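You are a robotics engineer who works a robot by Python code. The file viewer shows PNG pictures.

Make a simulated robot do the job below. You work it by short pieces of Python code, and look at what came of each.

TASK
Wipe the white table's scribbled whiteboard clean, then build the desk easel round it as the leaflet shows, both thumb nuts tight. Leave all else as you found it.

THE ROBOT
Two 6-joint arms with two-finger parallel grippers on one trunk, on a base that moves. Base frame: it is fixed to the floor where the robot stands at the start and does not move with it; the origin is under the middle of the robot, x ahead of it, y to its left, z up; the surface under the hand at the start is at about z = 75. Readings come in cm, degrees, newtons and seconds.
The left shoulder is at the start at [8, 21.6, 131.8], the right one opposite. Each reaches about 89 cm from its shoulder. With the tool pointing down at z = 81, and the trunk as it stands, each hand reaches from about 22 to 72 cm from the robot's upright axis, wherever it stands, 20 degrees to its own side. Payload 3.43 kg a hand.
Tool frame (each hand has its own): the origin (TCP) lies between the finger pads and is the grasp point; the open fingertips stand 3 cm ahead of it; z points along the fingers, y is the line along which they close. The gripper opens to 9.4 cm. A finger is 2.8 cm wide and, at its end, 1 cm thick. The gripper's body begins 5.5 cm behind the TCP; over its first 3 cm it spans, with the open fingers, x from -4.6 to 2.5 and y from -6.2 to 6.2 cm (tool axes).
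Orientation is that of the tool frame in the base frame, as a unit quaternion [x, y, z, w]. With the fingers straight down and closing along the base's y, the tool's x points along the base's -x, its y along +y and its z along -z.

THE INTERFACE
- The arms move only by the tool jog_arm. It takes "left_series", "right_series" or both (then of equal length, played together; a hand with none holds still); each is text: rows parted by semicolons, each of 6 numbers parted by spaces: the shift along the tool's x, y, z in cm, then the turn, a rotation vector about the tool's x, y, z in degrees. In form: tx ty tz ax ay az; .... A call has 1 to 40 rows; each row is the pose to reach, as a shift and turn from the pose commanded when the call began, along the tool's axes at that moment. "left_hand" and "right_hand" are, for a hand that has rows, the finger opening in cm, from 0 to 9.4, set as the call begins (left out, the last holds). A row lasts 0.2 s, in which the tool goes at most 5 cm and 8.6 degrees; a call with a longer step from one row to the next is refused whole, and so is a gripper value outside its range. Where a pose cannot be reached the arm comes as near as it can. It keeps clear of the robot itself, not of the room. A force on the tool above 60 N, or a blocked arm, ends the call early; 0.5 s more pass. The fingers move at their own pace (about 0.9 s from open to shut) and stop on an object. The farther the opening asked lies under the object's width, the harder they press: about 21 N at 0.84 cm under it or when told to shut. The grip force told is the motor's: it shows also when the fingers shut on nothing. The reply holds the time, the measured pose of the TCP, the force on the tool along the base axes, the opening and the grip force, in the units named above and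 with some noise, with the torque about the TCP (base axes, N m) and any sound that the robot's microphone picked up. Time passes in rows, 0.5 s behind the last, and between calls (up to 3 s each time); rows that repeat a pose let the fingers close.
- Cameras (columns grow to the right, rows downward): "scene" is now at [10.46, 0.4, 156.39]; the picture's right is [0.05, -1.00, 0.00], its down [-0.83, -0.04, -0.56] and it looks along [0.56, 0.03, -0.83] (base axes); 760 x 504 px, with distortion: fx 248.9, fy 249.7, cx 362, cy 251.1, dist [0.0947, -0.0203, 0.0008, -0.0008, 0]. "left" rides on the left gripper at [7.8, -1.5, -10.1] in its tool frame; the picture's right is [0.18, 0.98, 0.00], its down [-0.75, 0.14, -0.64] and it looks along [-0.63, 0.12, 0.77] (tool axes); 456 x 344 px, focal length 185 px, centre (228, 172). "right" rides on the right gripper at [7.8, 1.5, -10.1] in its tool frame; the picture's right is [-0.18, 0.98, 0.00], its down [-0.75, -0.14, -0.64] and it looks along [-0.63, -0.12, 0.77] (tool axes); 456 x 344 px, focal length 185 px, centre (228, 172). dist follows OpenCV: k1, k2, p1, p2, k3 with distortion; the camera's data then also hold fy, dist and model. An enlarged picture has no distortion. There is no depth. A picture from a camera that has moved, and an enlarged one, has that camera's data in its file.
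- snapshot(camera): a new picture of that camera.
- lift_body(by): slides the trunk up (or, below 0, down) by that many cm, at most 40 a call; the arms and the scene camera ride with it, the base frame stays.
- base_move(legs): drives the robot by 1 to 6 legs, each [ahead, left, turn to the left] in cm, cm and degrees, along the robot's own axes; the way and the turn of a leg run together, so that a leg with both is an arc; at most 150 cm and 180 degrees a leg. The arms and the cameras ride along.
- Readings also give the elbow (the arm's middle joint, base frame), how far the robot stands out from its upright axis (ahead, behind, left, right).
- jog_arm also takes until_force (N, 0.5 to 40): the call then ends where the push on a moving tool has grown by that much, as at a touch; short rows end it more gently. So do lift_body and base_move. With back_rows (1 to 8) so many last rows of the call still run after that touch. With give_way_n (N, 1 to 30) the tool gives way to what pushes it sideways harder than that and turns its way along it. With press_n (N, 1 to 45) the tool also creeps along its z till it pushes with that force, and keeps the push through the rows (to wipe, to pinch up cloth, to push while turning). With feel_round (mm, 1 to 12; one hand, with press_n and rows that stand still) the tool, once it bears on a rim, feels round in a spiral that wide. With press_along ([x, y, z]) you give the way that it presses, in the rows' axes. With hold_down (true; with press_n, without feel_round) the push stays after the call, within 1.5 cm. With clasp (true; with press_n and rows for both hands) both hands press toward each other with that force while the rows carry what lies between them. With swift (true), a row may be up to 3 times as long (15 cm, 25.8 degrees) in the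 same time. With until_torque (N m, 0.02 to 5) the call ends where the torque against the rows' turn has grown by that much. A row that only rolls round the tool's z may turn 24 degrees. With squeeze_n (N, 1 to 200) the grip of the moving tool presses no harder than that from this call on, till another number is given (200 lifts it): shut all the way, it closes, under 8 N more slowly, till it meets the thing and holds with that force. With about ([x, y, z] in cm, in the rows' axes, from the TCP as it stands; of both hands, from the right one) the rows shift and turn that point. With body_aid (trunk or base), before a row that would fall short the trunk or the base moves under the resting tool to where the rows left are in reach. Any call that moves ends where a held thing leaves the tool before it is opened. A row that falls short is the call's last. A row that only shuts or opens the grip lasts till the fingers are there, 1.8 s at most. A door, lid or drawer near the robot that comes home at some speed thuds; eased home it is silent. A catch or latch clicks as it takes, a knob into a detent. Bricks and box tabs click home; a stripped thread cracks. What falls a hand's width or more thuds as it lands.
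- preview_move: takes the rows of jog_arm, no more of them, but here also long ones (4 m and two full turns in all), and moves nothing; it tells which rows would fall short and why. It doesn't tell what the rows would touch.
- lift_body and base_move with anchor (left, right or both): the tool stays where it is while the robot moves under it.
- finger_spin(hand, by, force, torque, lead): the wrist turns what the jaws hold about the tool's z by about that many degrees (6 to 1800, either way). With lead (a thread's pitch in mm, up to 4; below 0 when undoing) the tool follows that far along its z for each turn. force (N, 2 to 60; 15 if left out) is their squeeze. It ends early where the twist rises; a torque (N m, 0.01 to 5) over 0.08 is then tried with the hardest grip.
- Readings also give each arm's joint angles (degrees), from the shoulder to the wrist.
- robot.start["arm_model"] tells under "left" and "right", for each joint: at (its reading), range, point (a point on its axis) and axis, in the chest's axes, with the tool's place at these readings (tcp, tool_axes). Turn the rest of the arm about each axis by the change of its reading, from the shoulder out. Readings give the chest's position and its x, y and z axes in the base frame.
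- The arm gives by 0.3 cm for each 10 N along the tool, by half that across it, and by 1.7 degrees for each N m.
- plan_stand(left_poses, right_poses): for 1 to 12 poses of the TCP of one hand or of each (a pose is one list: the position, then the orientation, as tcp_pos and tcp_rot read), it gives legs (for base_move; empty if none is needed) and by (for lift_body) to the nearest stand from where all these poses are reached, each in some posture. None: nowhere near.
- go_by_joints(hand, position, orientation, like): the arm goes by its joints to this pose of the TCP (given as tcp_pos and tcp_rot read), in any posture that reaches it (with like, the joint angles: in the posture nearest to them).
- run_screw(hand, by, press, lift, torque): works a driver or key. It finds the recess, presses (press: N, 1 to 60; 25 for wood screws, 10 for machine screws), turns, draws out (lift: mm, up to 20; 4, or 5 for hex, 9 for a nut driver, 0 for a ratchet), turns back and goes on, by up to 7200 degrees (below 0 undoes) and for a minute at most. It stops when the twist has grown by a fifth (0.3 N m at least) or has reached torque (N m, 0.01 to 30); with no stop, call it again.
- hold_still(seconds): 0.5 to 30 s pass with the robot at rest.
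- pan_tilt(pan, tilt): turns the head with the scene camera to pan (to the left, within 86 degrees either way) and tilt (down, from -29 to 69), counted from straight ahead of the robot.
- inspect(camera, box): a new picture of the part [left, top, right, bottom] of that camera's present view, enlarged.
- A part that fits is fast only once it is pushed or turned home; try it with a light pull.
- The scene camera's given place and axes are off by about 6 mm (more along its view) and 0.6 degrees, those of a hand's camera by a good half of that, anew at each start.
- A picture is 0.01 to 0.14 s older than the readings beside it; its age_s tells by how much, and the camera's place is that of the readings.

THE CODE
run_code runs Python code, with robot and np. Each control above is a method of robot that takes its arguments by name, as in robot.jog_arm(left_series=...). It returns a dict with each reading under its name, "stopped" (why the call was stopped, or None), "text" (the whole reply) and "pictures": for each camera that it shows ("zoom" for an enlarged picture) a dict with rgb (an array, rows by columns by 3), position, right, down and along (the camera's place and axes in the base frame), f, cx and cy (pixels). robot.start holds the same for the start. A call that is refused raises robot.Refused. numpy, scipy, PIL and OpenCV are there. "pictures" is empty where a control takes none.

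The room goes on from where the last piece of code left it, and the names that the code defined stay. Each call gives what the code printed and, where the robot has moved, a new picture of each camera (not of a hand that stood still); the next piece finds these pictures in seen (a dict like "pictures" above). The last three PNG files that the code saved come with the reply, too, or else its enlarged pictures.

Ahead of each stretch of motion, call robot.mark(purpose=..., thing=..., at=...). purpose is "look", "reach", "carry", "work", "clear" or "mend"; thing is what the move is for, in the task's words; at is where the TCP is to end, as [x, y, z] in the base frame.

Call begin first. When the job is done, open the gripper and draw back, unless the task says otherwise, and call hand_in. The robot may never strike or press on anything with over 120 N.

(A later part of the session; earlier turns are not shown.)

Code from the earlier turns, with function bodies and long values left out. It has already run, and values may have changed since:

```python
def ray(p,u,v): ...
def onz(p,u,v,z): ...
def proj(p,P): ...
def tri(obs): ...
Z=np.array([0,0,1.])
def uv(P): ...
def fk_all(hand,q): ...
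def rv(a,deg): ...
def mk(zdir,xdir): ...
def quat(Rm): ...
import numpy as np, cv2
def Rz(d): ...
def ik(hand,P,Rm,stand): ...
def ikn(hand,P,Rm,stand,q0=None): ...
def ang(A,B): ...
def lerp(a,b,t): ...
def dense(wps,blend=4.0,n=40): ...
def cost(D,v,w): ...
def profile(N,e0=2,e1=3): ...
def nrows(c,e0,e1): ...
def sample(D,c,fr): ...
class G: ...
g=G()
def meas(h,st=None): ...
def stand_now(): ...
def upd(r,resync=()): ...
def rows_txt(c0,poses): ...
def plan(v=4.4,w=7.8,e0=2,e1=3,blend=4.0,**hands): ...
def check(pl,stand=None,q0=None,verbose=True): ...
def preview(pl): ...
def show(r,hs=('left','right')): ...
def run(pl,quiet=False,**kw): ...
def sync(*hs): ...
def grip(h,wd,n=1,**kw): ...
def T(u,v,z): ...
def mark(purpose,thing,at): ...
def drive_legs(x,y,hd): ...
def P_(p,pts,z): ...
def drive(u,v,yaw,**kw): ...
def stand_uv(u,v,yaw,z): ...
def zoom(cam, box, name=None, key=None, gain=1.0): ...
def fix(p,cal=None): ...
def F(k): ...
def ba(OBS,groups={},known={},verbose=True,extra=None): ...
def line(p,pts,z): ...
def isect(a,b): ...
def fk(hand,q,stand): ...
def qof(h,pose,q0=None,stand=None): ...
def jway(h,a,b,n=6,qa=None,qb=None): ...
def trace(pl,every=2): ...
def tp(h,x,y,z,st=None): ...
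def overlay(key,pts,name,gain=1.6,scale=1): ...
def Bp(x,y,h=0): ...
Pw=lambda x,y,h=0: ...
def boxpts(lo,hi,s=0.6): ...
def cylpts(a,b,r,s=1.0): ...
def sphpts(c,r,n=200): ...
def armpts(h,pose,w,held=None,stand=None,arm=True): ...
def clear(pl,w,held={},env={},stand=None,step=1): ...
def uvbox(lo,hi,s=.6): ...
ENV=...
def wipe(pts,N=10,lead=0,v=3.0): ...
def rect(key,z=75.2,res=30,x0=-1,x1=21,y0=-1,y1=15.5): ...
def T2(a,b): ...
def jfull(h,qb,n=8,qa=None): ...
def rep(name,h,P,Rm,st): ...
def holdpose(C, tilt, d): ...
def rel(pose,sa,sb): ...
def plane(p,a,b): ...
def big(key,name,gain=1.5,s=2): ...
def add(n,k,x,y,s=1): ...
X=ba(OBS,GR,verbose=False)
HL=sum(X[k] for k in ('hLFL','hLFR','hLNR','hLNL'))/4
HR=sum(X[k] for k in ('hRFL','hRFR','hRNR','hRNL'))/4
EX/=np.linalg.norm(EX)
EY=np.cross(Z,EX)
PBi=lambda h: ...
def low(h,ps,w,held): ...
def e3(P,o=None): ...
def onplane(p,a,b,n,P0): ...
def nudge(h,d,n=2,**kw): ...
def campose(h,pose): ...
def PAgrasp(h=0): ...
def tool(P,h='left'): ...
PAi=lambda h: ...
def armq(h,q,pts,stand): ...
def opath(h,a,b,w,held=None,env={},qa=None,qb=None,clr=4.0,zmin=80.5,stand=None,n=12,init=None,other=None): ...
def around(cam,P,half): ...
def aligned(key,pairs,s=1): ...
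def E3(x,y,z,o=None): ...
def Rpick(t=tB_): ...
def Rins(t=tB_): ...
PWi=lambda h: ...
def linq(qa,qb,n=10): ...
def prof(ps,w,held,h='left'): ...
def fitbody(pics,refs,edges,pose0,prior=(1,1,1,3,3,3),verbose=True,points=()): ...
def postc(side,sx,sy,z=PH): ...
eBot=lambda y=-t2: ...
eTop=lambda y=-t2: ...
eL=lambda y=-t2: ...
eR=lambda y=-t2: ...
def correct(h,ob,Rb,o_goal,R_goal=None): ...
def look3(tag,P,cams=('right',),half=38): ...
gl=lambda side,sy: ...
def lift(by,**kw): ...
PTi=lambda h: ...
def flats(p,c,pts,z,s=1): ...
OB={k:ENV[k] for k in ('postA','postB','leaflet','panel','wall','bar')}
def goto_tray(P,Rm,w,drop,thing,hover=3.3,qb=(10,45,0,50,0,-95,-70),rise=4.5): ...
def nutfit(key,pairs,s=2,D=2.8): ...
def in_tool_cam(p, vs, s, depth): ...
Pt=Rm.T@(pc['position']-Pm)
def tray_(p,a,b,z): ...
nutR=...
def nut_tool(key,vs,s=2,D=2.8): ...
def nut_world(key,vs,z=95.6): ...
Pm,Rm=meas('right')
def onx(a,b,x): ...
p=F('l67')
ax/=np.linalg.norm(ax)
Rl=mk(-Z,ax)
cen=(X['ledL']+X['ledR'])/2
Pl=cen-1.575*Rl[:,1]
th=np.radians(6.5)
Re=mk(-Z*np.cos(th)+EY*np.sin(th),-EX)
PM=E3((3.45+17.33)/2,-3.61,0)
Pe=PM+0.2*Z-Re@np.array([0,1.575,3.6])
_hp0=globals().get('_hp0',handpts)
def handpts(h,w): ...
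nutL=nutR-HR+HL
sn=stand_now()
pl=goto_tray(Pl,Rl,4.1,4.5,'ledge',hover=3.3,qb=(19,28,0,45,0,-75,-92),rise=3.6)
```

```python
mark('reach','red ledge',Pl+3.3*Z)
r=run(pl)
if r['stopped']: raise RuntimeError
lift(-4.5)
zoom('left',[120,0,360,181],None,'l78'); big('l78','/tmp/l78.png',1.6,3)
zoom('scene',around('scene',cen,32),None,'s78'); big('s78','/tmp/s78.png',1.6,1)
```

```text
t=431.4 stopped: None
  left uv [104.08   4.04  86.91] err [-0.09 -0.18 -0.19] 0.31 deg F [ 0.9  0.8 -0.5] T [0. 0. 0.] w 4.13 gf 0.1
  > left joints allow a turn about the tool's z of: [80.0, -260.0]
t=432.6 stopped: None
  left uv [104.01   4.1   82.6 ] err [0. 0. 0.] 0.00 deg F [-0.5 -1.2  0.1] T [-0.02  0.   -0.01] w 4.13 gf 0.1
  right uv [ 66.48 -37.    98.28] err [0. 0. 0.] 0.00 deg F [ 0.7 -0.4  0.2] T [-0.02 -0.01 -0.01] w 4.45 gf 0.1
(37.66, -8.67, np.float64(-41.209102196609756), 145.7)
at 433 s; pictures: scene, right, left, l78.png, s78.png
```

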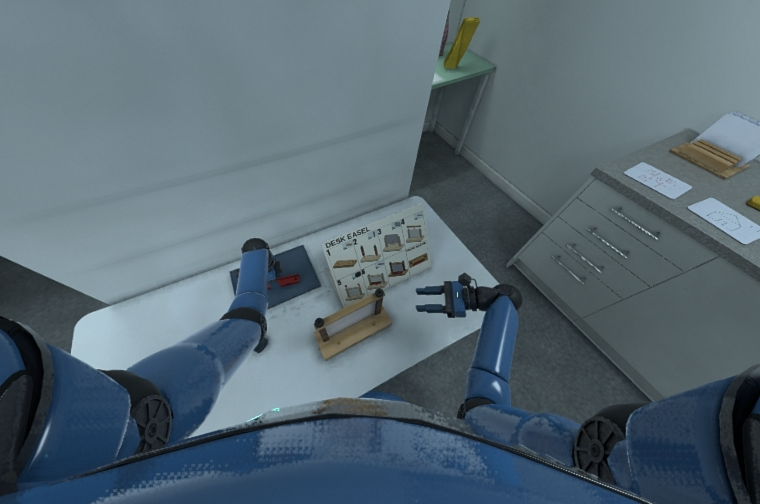

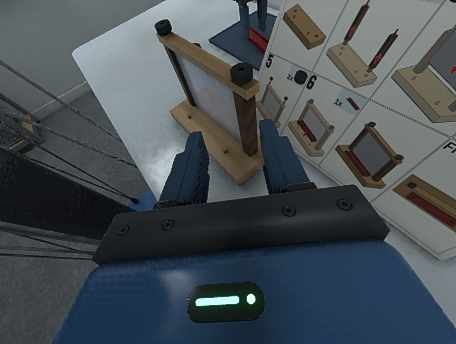

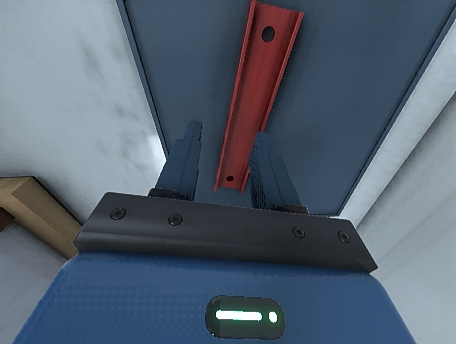

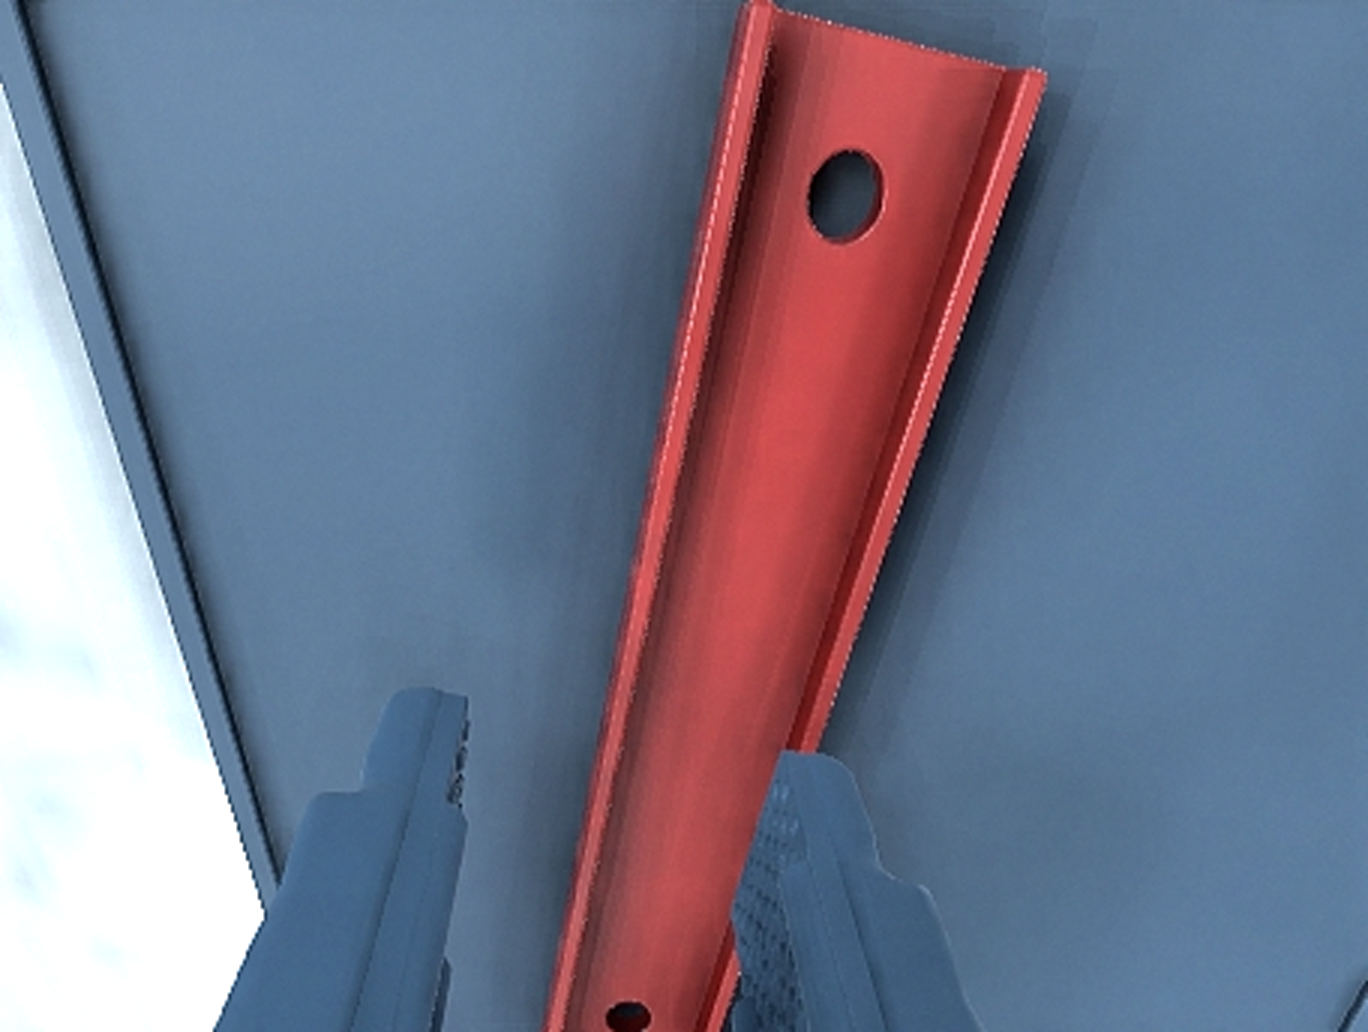

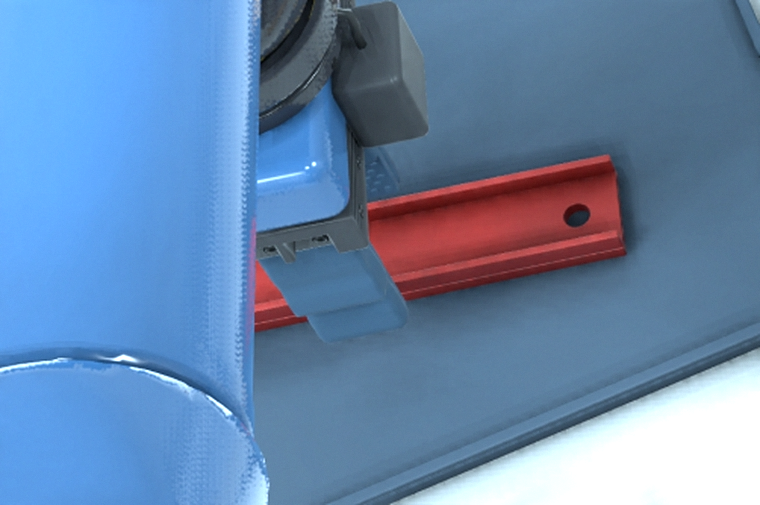

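```python
p=F('l78'); Pm,Rm=meas('left')
A0=tray_(p,846/3,196/3,6.3); B0=tray_(p,628/3,1016/3,6.3)
for D in (13.88,14.0):
    z=Pt[2]+(6.3-Pt[2])*D/np.linalg.norm(A0-B0); A=tray_(p,846/3,196/3,z); B=tray_(p,628/3,1016/3,z)
    print(D,A,B,'mid',(A+B)/2,'yaw',np.degrees(np.arctan2(*(A-B)[[1,0]])).round(2),'floor top z',(Pm[2]-z).round(2))
zf=z
for a in ((750,5),(774,5),(1022,70),(1047,72),(638,580),(655,580),(575,900),(588,900)):
    print(a,tray_(p,a[0]/3,a[1]/3,zf-0.87))
# the two fingertips, for the camera's own offset
for a in ((468,697),(785,753)): print(tray_(p,a[0]/3,a[1]/3,3.0))
print(tri([(F('s78'),577,214),(p,628/3,1016/3)]), tri([(F('l67'),573/2,180/2),(p,846/3,196/3)]),tri([(F('l67'),337/2,550/2),(p,628/3,1016/3)]))
```

```text
13.88 [7.26 1.49 5.96] [-6.62  1.42  5.96] mid [0.32 1.45 5.96] yaw 0.31 floor top z 76.64
14.0 [7.26 1.52 6.1 ] [-6.74  1.44  6.1 ] mid [0.26 1.48 6.1 ] yaw 0.31 floor top z 76.5
(750, 5) [ 8.68 -0.19  5.23]
(774, 5) [8.73 0.06 5.23]
(1022, 70) [8.71 2.92 5.23]
(1047, 72) [8.75 3.2  5.23]
(638, 580) [ 2.43 -0.18  5.23]
(655, 580) [2.47 0.06 5.23]
(575, 900) [-3.39 -0.19  5.23]
(588, 900) [-3.34  0.04  5.23]
[ 1.25 -2.31  3.  ]
[1.22 2.11 3.  ]
(array([101.35, -23.58,  76.23]), [0.02, 0.02]) (array([107.11, -10.75,  76.8 ]), [0.07, 0.07]) (array([101.45, -22.75,  77.25]), [0.12, 0.12])
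at 433 s; pictures: none, as the robot has not moved
```

```python
Pm,Rm=meas('left'); Rg=mk(-Z,Rm[:,0]); d=Rm@np.array([0.42,0.04,0]); d[2]=0
zs=[0.25,0.6,1.0,1.4,1.8,2.2,2.5,2.7]+[2.7+0.12*k for k in range(1,10)]
c=g.cmd['left']
rows=[]
for i,z in enumerate(zs):
    t_=c[1].T@(d*min(1,(i+1)/4)-z*Z); rows.append(f'{t_[0]:.3f} {t_[1]:.3f} {t_[2]:.3f} 0 0 0')
rows.append('0 0 -0.15 0 0 0')
mark('reach','red ledge',Pm+d-3.2*Z)
try:
    r=upd(robot.jog_arm(left_series='; '.join(rows),left_hand=1.9,until_force=2.5,back_rows=1),('left',)); show(r,('left',))
except robot.Refused as e: print('refused',e)
zoom('left',[120,0,360,181],None,'l79'); big('l79','/tmp/l79.png',1.6,2)
zoom('scene',around('scene',cen,25),None,'s79'); big('s79','/tmp/s79.png',1.6,1)
```

```text
t=436.6 stopped: None
  left uv [104.02   3.88  83.29] err [0. 0. 0.] 0.00 deg F [-0.2 -0.6 -0.1] T [-0.01  0.02 -0.01] w 1.95 gf 0.1
  > left joints allow a turn about the tool's z of: [80.0, -260.0]
  > a touch in row 14; it went on from row 18
at 437 s; pictures: scene, left, l79.png, s79.png
```

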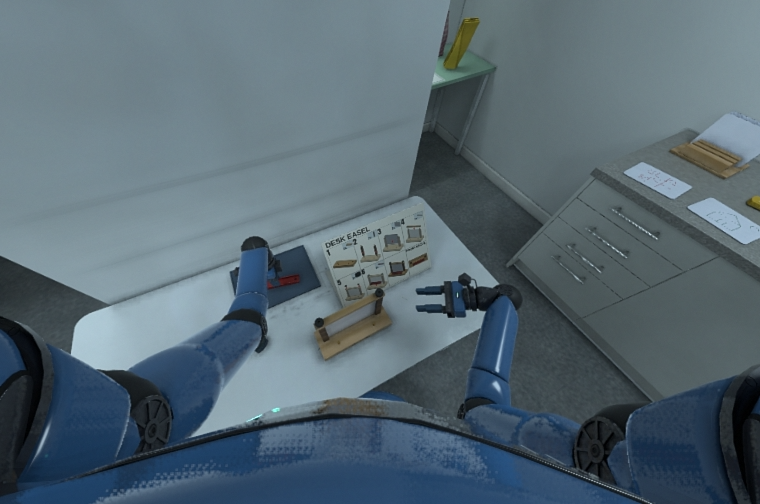

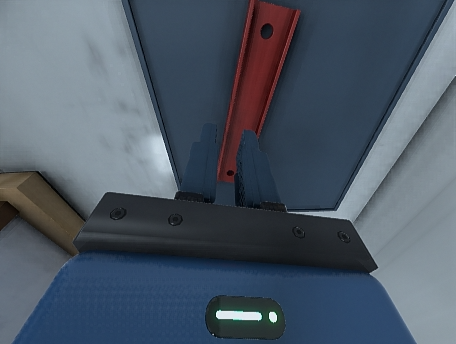

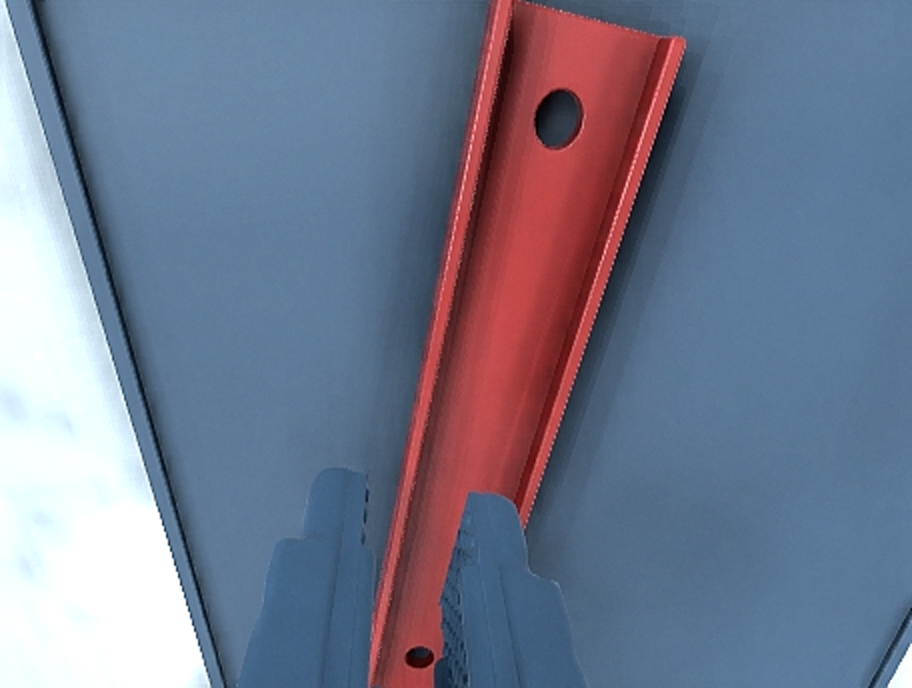

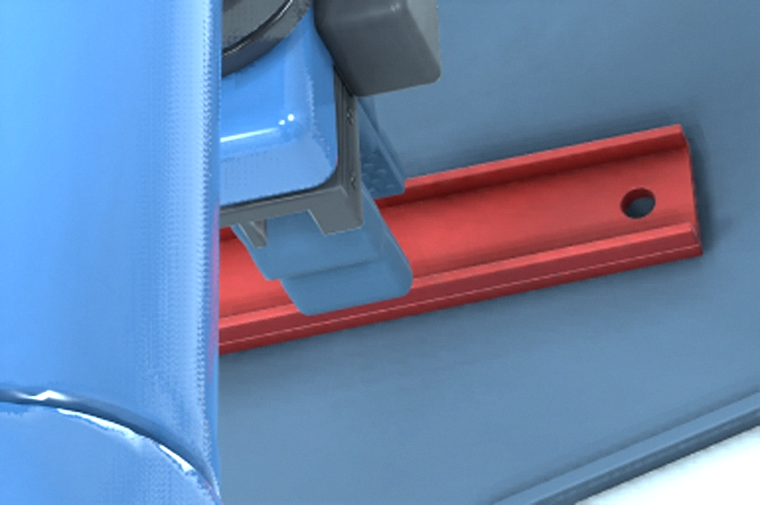

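```python
p=F('l79'); Pm,Rm=meas('left'); zf=Pm[2]-76.35
A=tray_(p,559/2,118/2,zf); B=tray_(p,420/2,657/2,zf); print(A,B,np.linalg.norm(A-B),(A+B)/2)
m=(A+B)/2; d=Rm@np.array([m[0]+0.15,m[1]-1.575+0.1,0]); d[2]=0; print(d)
Pg=Pm+d; Pg[2]=79.46; Rg=mk(-Z,Rm[:,0])
ps=[(Pm+(Pg-Pm)*np.array([a,a,b]),Rg) for a,b in ((0.6,0.2),(1,0.5),(1,0.8),(1,0.95),(1,1))]
mark('mend','red ledge',Pg)
r=run({'left':ps})
if r['stopped']: raise RuntimeError
mark('reach','red ledge',Pg)
r=grip('left',0,2)
zoom('left',[120,0,360,181],None,'l80'); big('l80','/tmp/l80.png',1.6,2)
zoom('scene',around('scene',cen,25),None,'s80'); big('s80','/tmp/s80.png',1.6,1)
```

```text
[7.41 1.51 6.94] [-6.61  1.47  6.94] 14.018970797993976 [0.4  1.49 6.94]
[0.24 0.49 0.  ]
t=438.0 stopped: None
  left uv [104.33   4.45  79.5 ] err [0.18 0.01 0.04] 0.26 deg F [-0.9 -0.1 -0.3] T [0.01 0.05 0.01] w 1.95 gf 0.1
  > left joints allow a turn about the tool's z of: [80.0, -260.0]
t=439.0 stopped: None
  left uv [104.35   4.41  79.47] err [ 0.19 -0.03  0.01] 0.23 deg F [ 0.4 -0.2  0.5] T [-0.01  0.03  0.02] w 0.21 gf 21.1
  > left joints allow a turn about the tool's z of: [80.0, -260.0]
at 439 s; pictures: scene, left, l80.png, s80.png
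```

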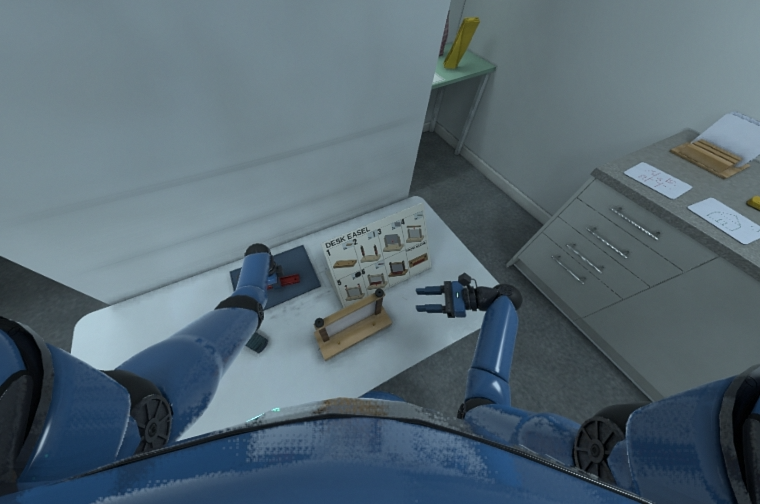

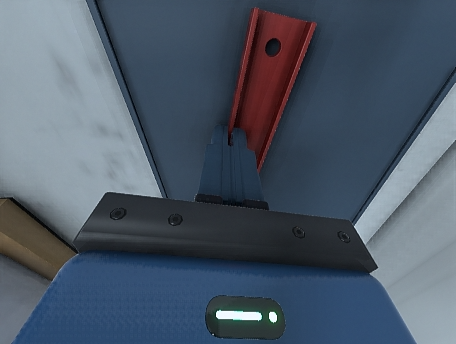

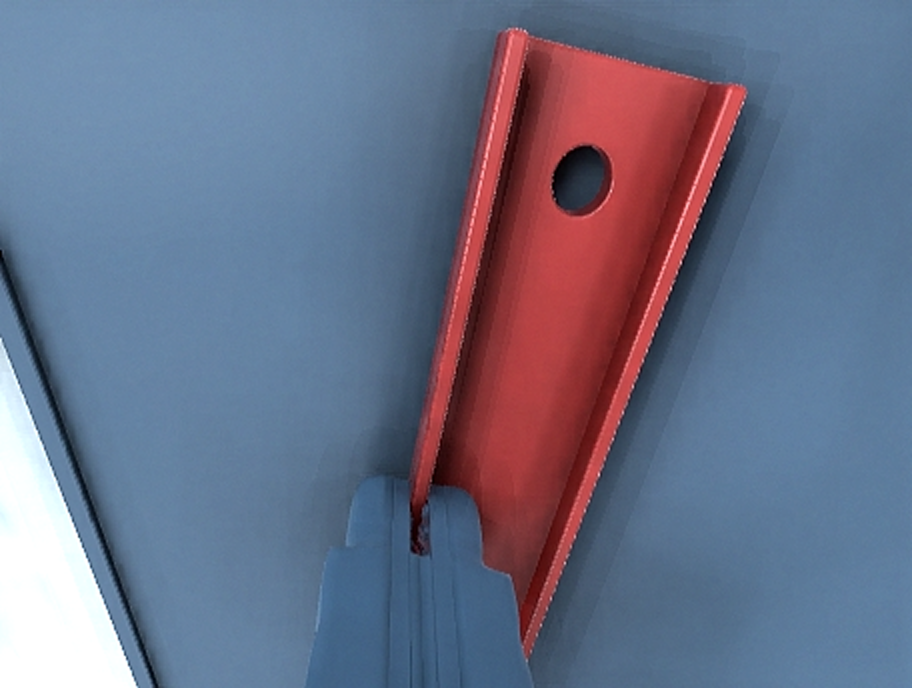

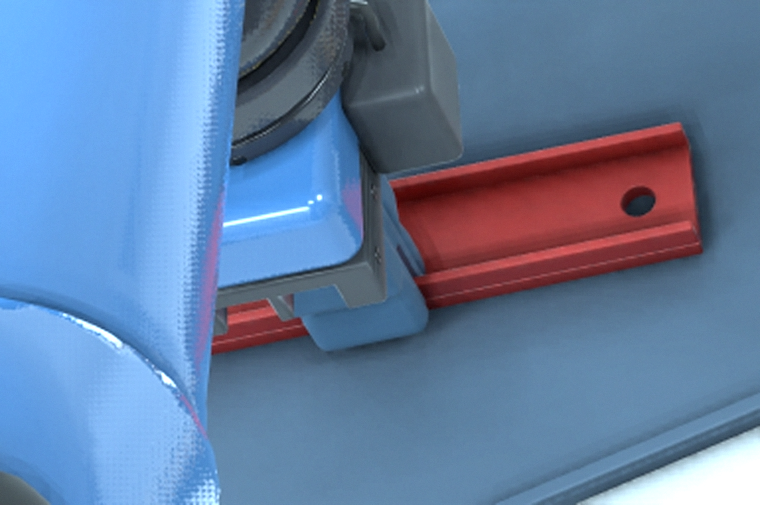

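```python
p=F('l80'); hA=tray_(p,582/2,180/2,3.12); print(hA, tray_(p,747/2,92/2,2.25), tray_(p,502/2,32/2,2.25), tray_(p,430/2,420/2,2.25))
xo=hA[0]+0.15-7.0; print('xo',xo)
ledH=np.array([[x+xo,y,z] for x in np.linspace(-8.5,8.5,18) for y in (-0.13,1.575,3.28) for z in (2.25,3.65)])
th=np.radians(5.5); Re=mk(-Z*np.cos(th)+EY*np.sin(th),-EX)
hole=np.array([xo,1.575,3.65])
def Pled(hh,dy=0): return PM+hh*Z+dy*EY-Re@hole
c=g.cmd['left']; up=(c[0]+3.0*Z,c[1])
th2=np.radians(10); Rt2=mk(-Z*np.cos(th2)+EY*np.sin(th2),-EX)
Rmid=mk(-Z*np.cos(th)+EY*np.sin(th),Rz(-6)@(-EX))
wps=[up+(2.5,),(T(90,-4,98.0),Rmid,8),(T(78.5,-12,102.0),Rt2,6),(T(67.0,-15.8,101.5),Rt2,5),(Pled(4.5,-2.5),Re,3),(Pled(1.75),Re)]
pl=plan(left=wps,e1=3,v=4.0)
check(pl); trace(pl); clear(pl,{'left':0.3,'right':4.4},{'left':ledH},ENV); preview(pl); print(low('left',pl['left'],0.3,ledH))
print([e3(P+R_@hole).round(1).tolist() for P,R_ in pl['left'][-9:]])
```

```text
[6.78 1.46 3.12] [8.23 3.18 2.25] [ 8.22 -0.34  2.25] [ 2.87 -0.23  2.25]
xo -0.06711771809380451
left 20 rows; margin -1.0 at row 12; jump 14.2; elbow z min 109.2; end q [-39.  -5.   0.  93.  -5. -85. -20.]
left (104,4,81) (101,3,86) (96,-0,91) (91,-4,96) (85,-7,100) (79,-11,101) (71,-14,102) (67,-16,96) (67,-16,89) (69,-16,84)
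clearance {'hands': (8.91, 13), 'left z': (77.12, 0), 'left base': (1.66, 19), 'left leaflet': (3.06, 6), 'left tray': (0.05, 0), 'left postB': (1.14, 19), 'left postA': (1.15, 19), 'left table': (6.23, 19), 'left panel': (1.08, 19), 'left bar': (0.44, 19), 'left nutR': (3.3, 13), 'left nutL': (2.65, 11)}
every row is in reach
[77.1, 79.5, 82.2, 84.9, 87.6, 90.2, 92.6, 94.5, 96.0, 97.1, 97.8, 98.2, 98.1, 96.5, 92.8, 88.9, 85.0, 82.1, 80.6, 79.9]
[[7.8, 1.7, 20.2], [9.0, -2.0, 20.1], [10.1, -5.3, 18.5], [10.4, -6.3, 14.8], [10.4, -6.2, 10.8], [10.4, -6.1, 6.9], [10.4, -5.5, 4.0], [10.4, -4.3, 2.5], [10.4, -3.6, 1.8]]
at 439 s; pictures: scene
```

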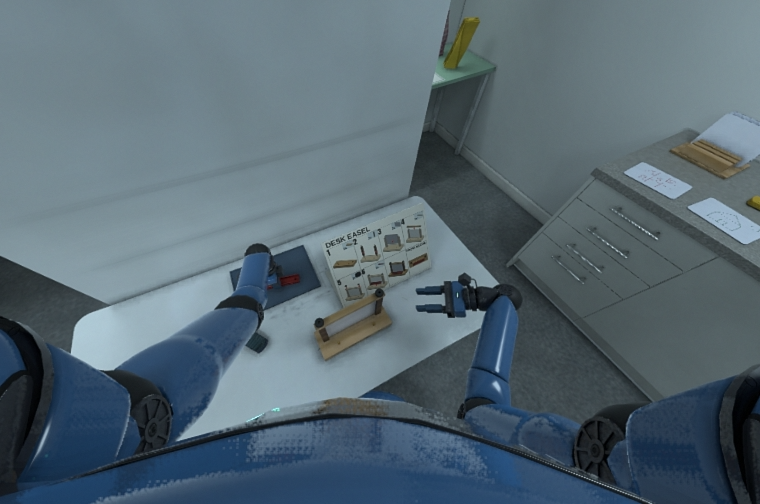

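```python
th=np.radians(7); Re=mk(-Z*np.cos(th)+EY*np.sin(th),-EX)
th2=np.radians(17); Rt2=mk(-Z*np.cos(th2)+EY*np.sin(th2),-EX)
Rmid=mk(-Z*np.cos(th)+EY*np.sin(th),Rz(-6)@(-EX))
wps=[up+(2.5,),(T(89,-0.5,97.5),Rmid,8),(T(77.5,-11,101.7),Rt2,6),(T(66.3,-15.8,101.0),Rt2,5),(Pled(4.8,-2.5),Re,3),(Pled(1.8),Re)]
pl=plan(left=wps,e1=4,v=4.0)
check(pl); trace(pl); clear(pl,{'left':0.3,'right':4.4},{'left':ledH},ENV); preview(pl); print(low('left',pl['left'],0.3,ledH))
print([e3(P+R_@hole).round(1).tolist() for P,R_ in pl['left'][-11:]])
```

```text
left 21 rows; margin 2.3 at row 13; jump 15.1; elbow z min 109.2; end q [-40.  -6.   0.  93.  -7. -85. -19.]
left (104,4,81) (101,3,86) (96,2,91) (90,-1,96) (84,-5,99) (79,-9,101) (72,-13,101) (67,-16,98) (67,-16,90) (69,-16,85) (70,-16,84)
clearance {'hands': (8.8, 14), 'left z': (77.08, 0), 'left base': (1.66, 20), 'left leaflet': (5.28, 7), 'left tray': (0.08, 0), 'left postB': (1.16, 20), 'left postA': (1.17, 20), 'left table': (6.21, 20), 'left panel': (1.33, 20), 'left bar': (0.76, 20), 'left nutR': (3.71, 13), 'left nutL': (2.33, 11)}
every row is in reach
[77.1, 79.4, 82.1, 84.7, 87.3, 89.8, 92.1, 94.0, 95.4, 96.5, 97.4, 97.8, 97.8, 97.3, 94.4, 90.6, 86.7, 83.7, 81.6, 80.4, 79.9]
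[[4.3, 5.9, 19.6], [6.3, 2.7, 20.0], [7.9, -0.7, 20.1], [9.3, -4.2, 19.5], [10.3, -6.3, 16.6], [10.4, -6.4, 12.7], [10.4, -6.3, 8.8], [10.4, -6.0, 5.7], [10.4, -5.1, 3.6], [10.4, -4.1, 2.4], [10.4, -3.6, 1.8]]
at 439 s; pictures: scene
```

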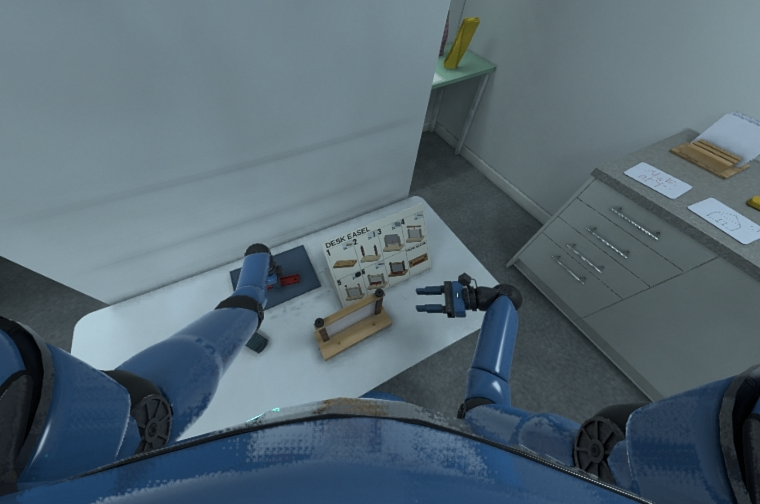

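```python
pl=plan(left=wps,e1=4,v=3.6)
mark('carry','red ledge onto the pins',Pled(1.8))
r=run(pl)
pinL,pinR=E3(3.45,-3.61,1.0),E3(17.33,-3.61,1.0)
zoom('left',around('left',pinL+1*Z,60),None,'l81'); big('l81','/tmp/l81.png',1.6,2)
zoom('right',around('right',pinR+1*Z,38),None,'r81'); big('r81','/tmp/r81.png',1.6,2)
zoom('scene',around('scene',PM+1*Z,36),None,'s81'); big('s81','/tmp/s81.png',1.6,2)
for k in ('l81','r81','s81'): print(k,[(proj(F(k),P)*2).round() for P in (pinL,pinR)])
```

```text
t=443.9 stopped: None
  left uv [ 70.1  -15.74  83.35] err [ 0.14 -0.02 -0.15] 0.52 deg F [-0.5  0.  -0.7] T [ 0.01  0.04 -0.01] w 0.21 gf 21.1
  > left joints allow a turn about the tool's z of: [150.0, -190.0]
l81 [array([423., 313.]), array([ 120., 1438.])]
r81 [array([ 34., -29.]), array([466., 382.])]
s81 [array([376., 698.]), array([1109.,  316.])]
at 444 s; pictures: scene, left, l81.png, r81.png, s81.png
```

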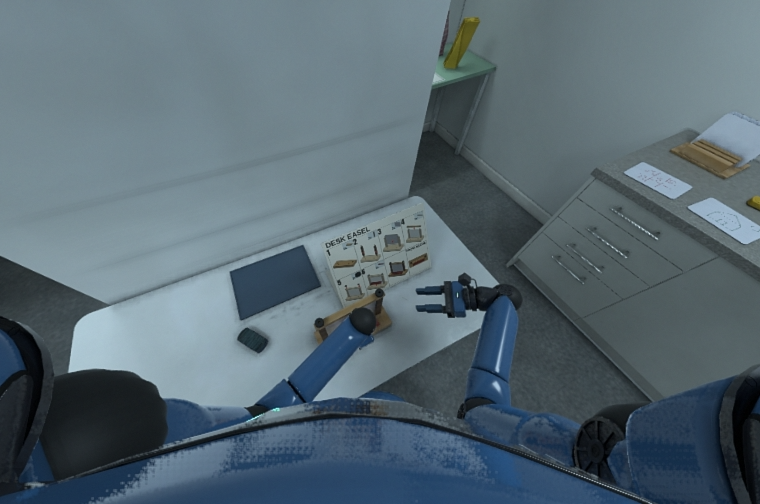

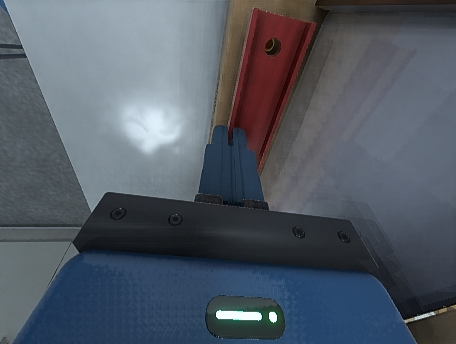

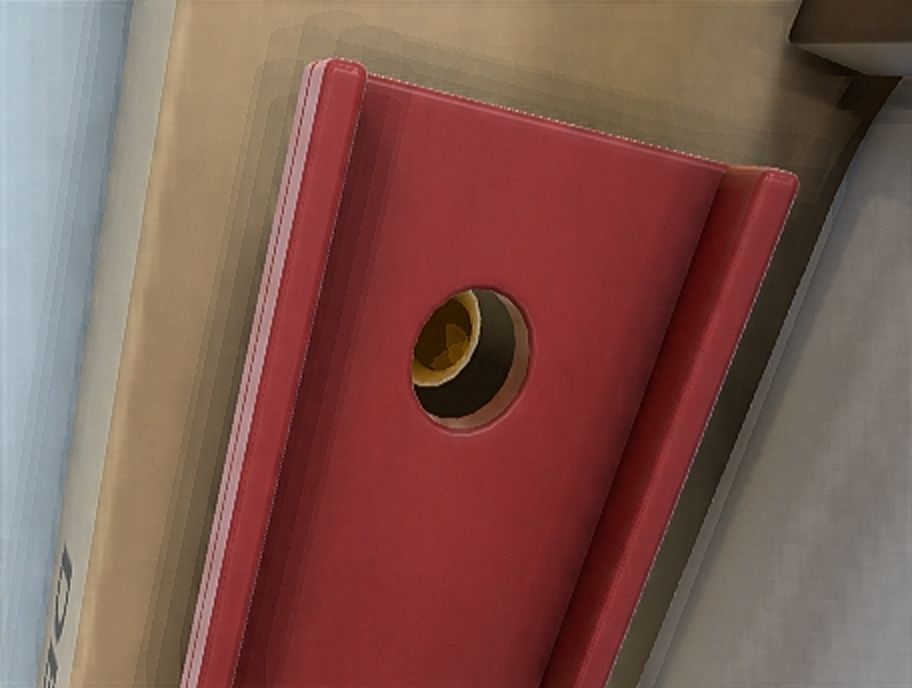

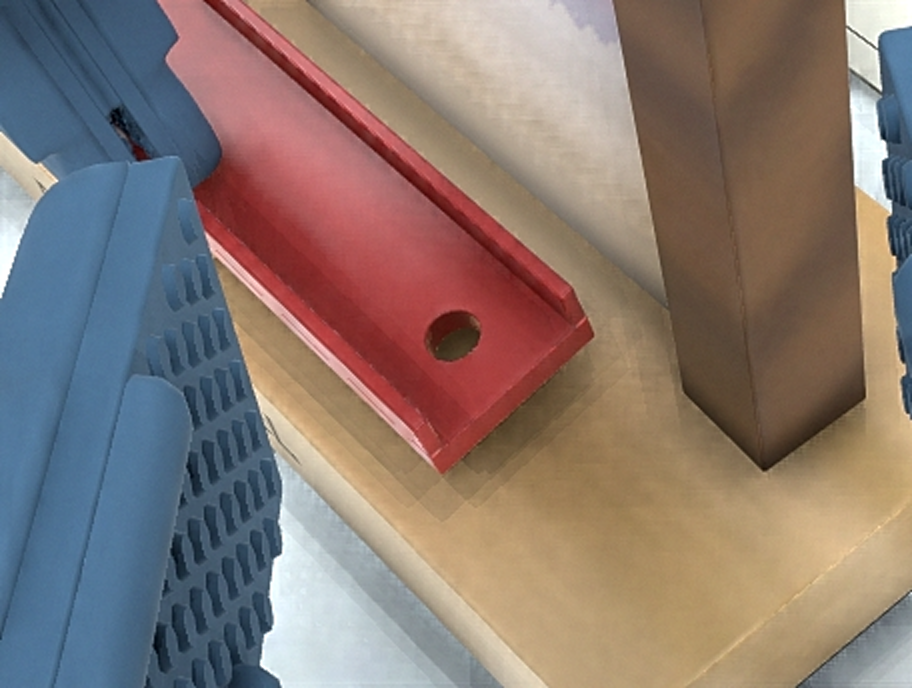

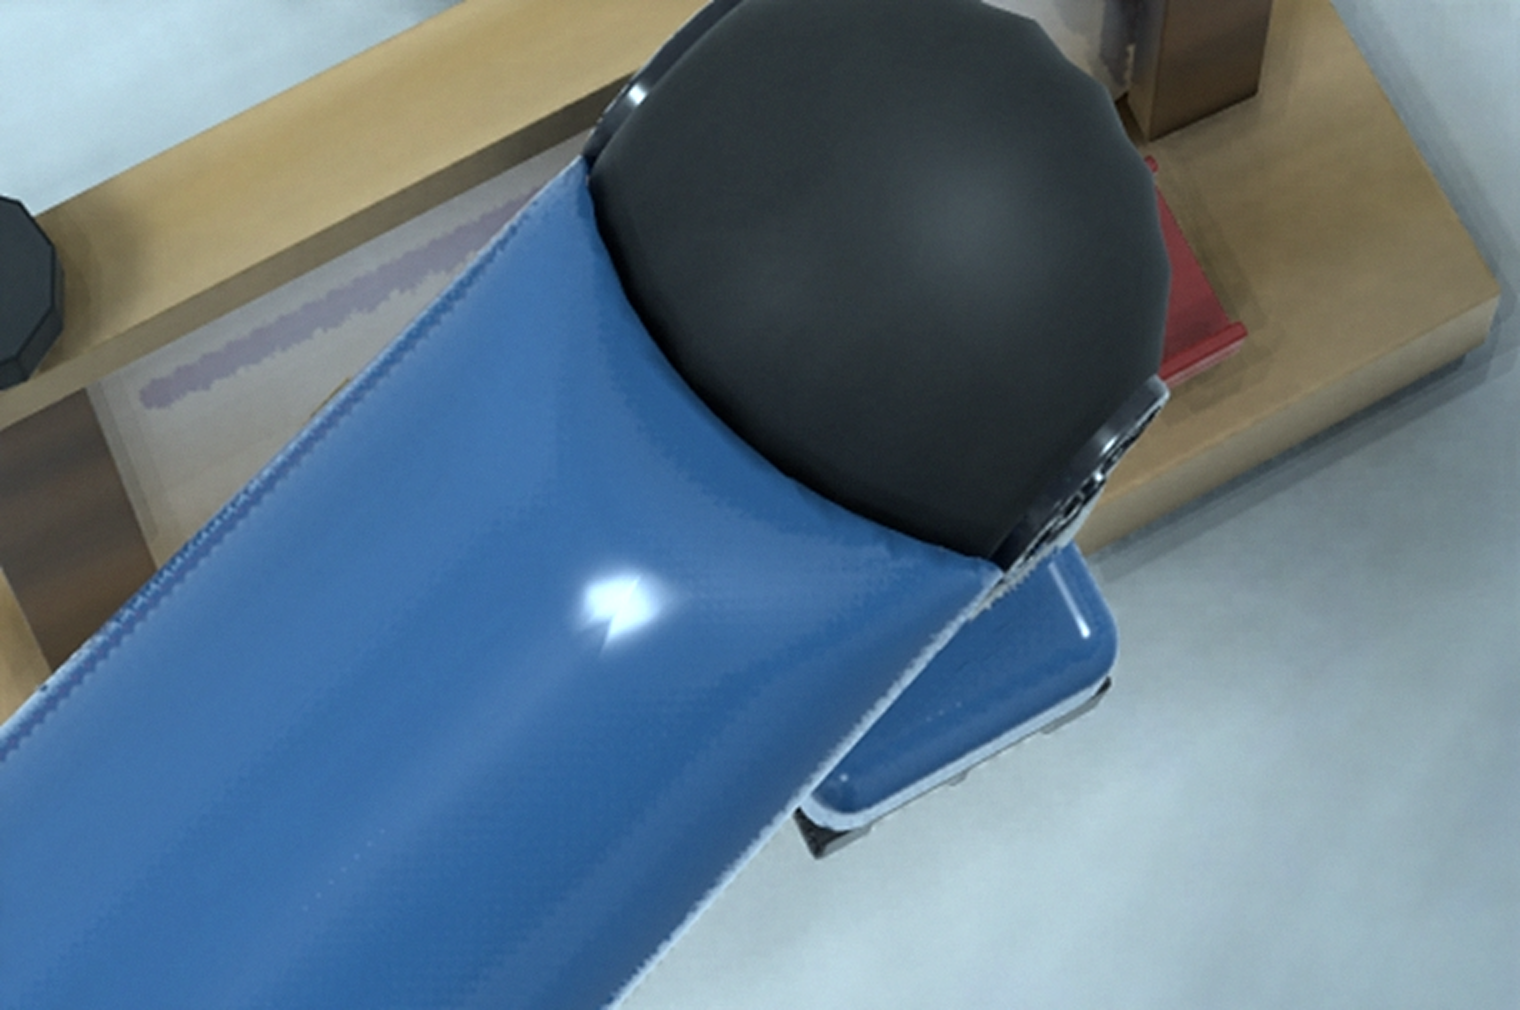

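```python
Pm,Rm=meas('left')
hl=tp('left',xo+7,1.575,3.12); hr=tp('left',xo-7,1.575,3.12); print('by the arm',e3(hl),e3(hr))
p=F('l81'); h_=onz(p,473/2,360/2,hl[2]); pn=onz(p,438/2,333/2,pinL[2]); print('left cam hole',e3(h_),'pin',e3(pn),'pin-hole',(e3(pn)-e3(h_))[:2])
zb=HL[2]
a,b=F('r74'),F('r81')
ca=np.array([onz(a,x/2,y/2,zb) for x,y in ((640,621),(607,592),(677,594))]); cb=np.array([onz(b,x/2,y/2,zb) for x,y in ((766,470),(683,393),(866,398))])
print([e3(q).round(2) for q in ca],[e3(q).round(2) for q in cb])
pr=onz(a,526/2,585/2,pinR[2])+(cb-ca).mean(0)
for dz in (-0.15,0,0.15):
    h2=onz(b,453/2,335/2,hr[2]+dz); print('right cam hole',e3(h2),'pin',e3(pr),'pin-hole',(e3(pr)-e3(h2))[:2])
# ledge wall direction against the base's front edge, in the left picture
w0,w1=[onplane(p,x/2,y/2,Rm[:,2],tp('left',0,0,2.25)) for x,y in ((363,85),(238,660))]
e0,e1_=[onz(p,x/2,y/2,zb) for x,y in ((177,10),(98,660))]
print('wall',np.degrees(np.arctan2(*(e3(w1)-e3(w0))[[1,0]])),'edge',np.degrees(np.arctan2(*(e3(e1_)-e3(e0))[[1,0]])),e3(e0))
```

```text
by the arm [ 3.36 -3.58  2.19] [17.36 -3.47  2.17]
left cam hole [ 3.61 -3.48  2.19] pin [ 3.56 -3.43  1.  ] pin-hole [-0.05  0.05]
[array([21.74, -0.85,  0.  ]), array([19.64, -0.9 ,  0.  ]), array([21.87,  1.18,  0.  ])] [array([21.66, -0.87,  0.  ]), array([19.53, -0.83,  0.  ]), array([21.8 ,  1.24,  0.  ])]
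right cam hole [17.14 -3.48  2.02] pin [17.29 -3.47  1.  ] pin-hole [0.15 0.01]
right cam hole [17.25 -3.52  2.17] pin [17.29 -3.47  1.  ] pin-hole [0.05 0.05]
right cam hole [17.35 -3.57  2.32] pin [17.29 -3.47  1.  ] pin-hole [-0.06  0.1 ]
wall 0.7151842936025347 edge 2.7975918816541685 [ 1.95 -5.95  0.  ]
at 444 s; pictures: none, as the robot has not moved
```

```python
sync('left'); c=g.cmd['left']; d=0.05*EY
zs=[0.25,0.5]+[0.5+0.13*k for k in range(1,11)]
ps=[(c[0]+d*min(1,(i+1)/2)-z*Z,c[1]) for i,z in enumerate(zs)]
mark('carry','red ledge onto the pins',c[0]+d-1.45*Z)
r=run({'left':ps},until_force=4)
print(e3(tp('left',xo,1.575,3.65)))
zoom('left',around('left',pinL,60),None,'l82'); big('l82','/tmp/l82.png',1.6,2)
zoom('right',around('right',pinR,38),None,'r82'); big('r82','/tmp/r82.png',1.6,2)
```

```text
t=445.4 stopped: stopped in row 5 (left hand): the force on the tool changed by as much as was asked; the commanded pose now lies on the row's line, as far along as the tool got
  left uv [ 70.09 -15.73  82.76] err [0. 0. 0.] 0.00 deg F [-1.2  0.4 -0.1] T [ 0.01 -0.04 -0.02] w 0.21 gf 21.3
  > left joints allow a turn about the tool's z of: [150.0, -190.0]
  > stopped in row 5 (left hand): the force on the tool changed by as much as was asked; the commanded pose now lies on the row's line, as far along as the tool got
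[10.35 -3.46  1.06]
at 445 s; pictures: scene, left, l82.png, r82.png
```

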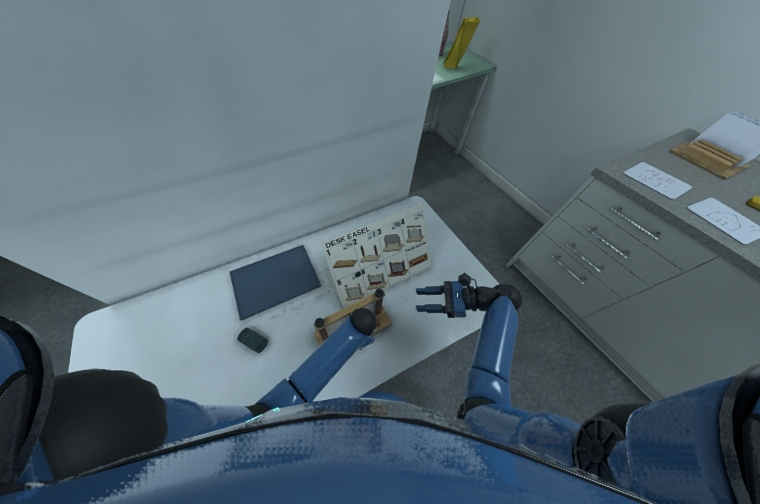

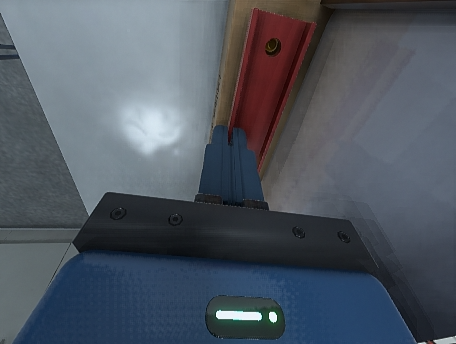

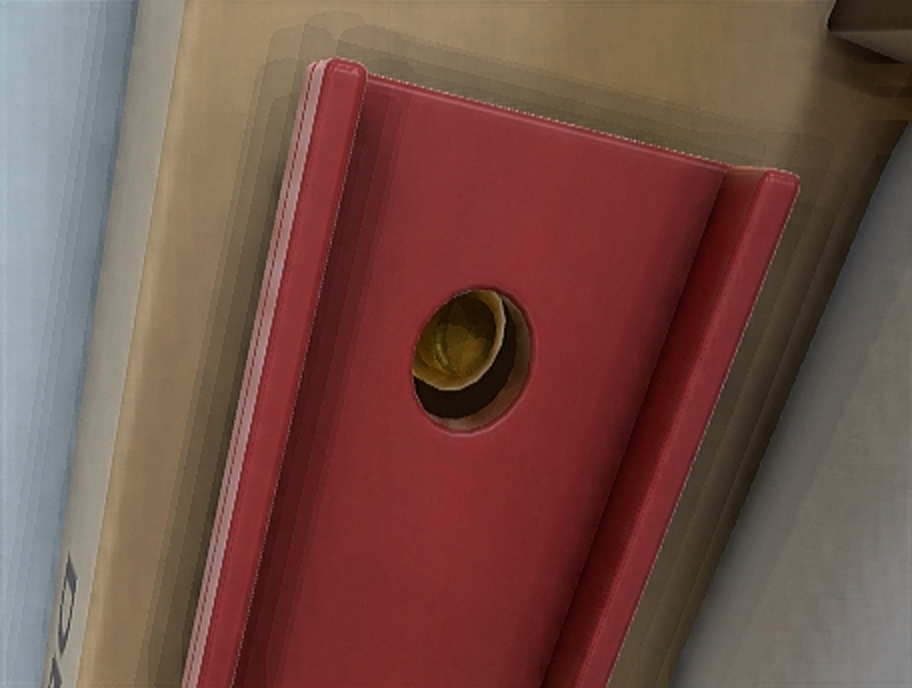

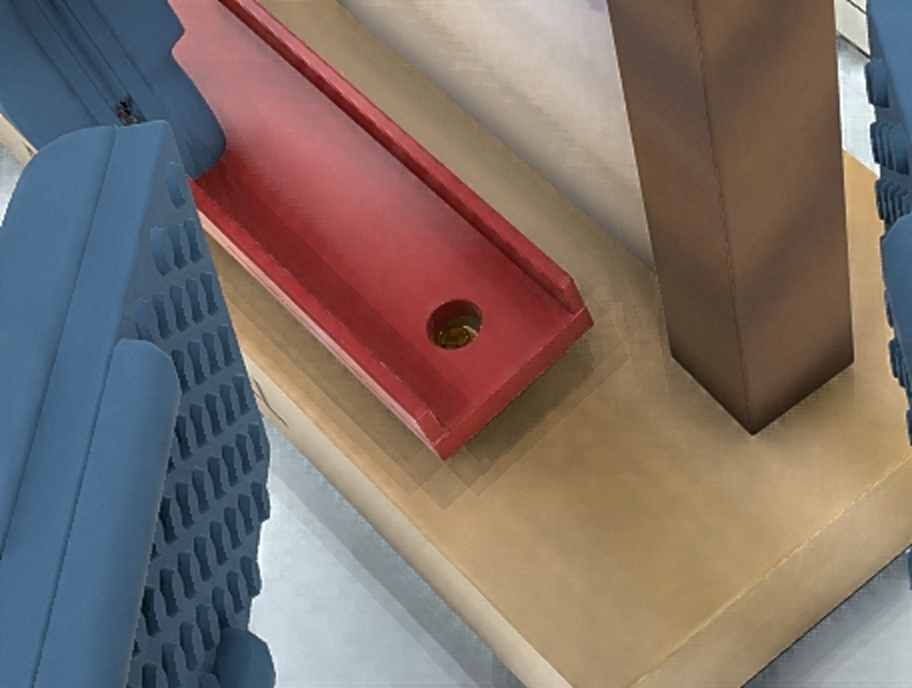

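```python
c=g.cmd['left']; d=-0.06*EY-0.07*EX
zs=[0.04]+[0.12*k for k in range(1,11)]
ps=[(c[0]+d-z*Z,c[1]) for i,z in enumerate(zs)]
mark('carry','red ledge onto the pins',c[0]+d-0.85*Z)
r=run({'left':ps},until_force=8)
print(e3(tp('left',xo,1.575,3.65)))
zoom('left',around('left',pinL,60),None,'l83'); big('l83','/tmp/l83.png',1.6,2)
zoom('right',around('right',pinR,38),None,'r83'); big('r83','/tmp/r83.png',1.6,2)
```

```text
t=448.2 stopped: stopped in row 11 (left hand): the force on the tool changed by as much as was asked; the commanded pose now lies on the row's line, as far along as the tool got
  left uv [ 70.09 -15.68  82.09] err [0. 0. 0.] 0.00 deg F [-0.1 -0.1  0.6] T [ 0.11  0.01 -0.04] w 0.21 gf 21.3
  > left joints allow a turn about the tool's z of: [150.0, -190.0]
  > stopped in row 11 (left hand): the force on the tool changed by as much as was asked; the commanded pose now lies on the row's line, as far along as the tool got
[10.3  -3.46  0.39]
at 448 s; pictures: scene, left, l83.png, r83.png
```

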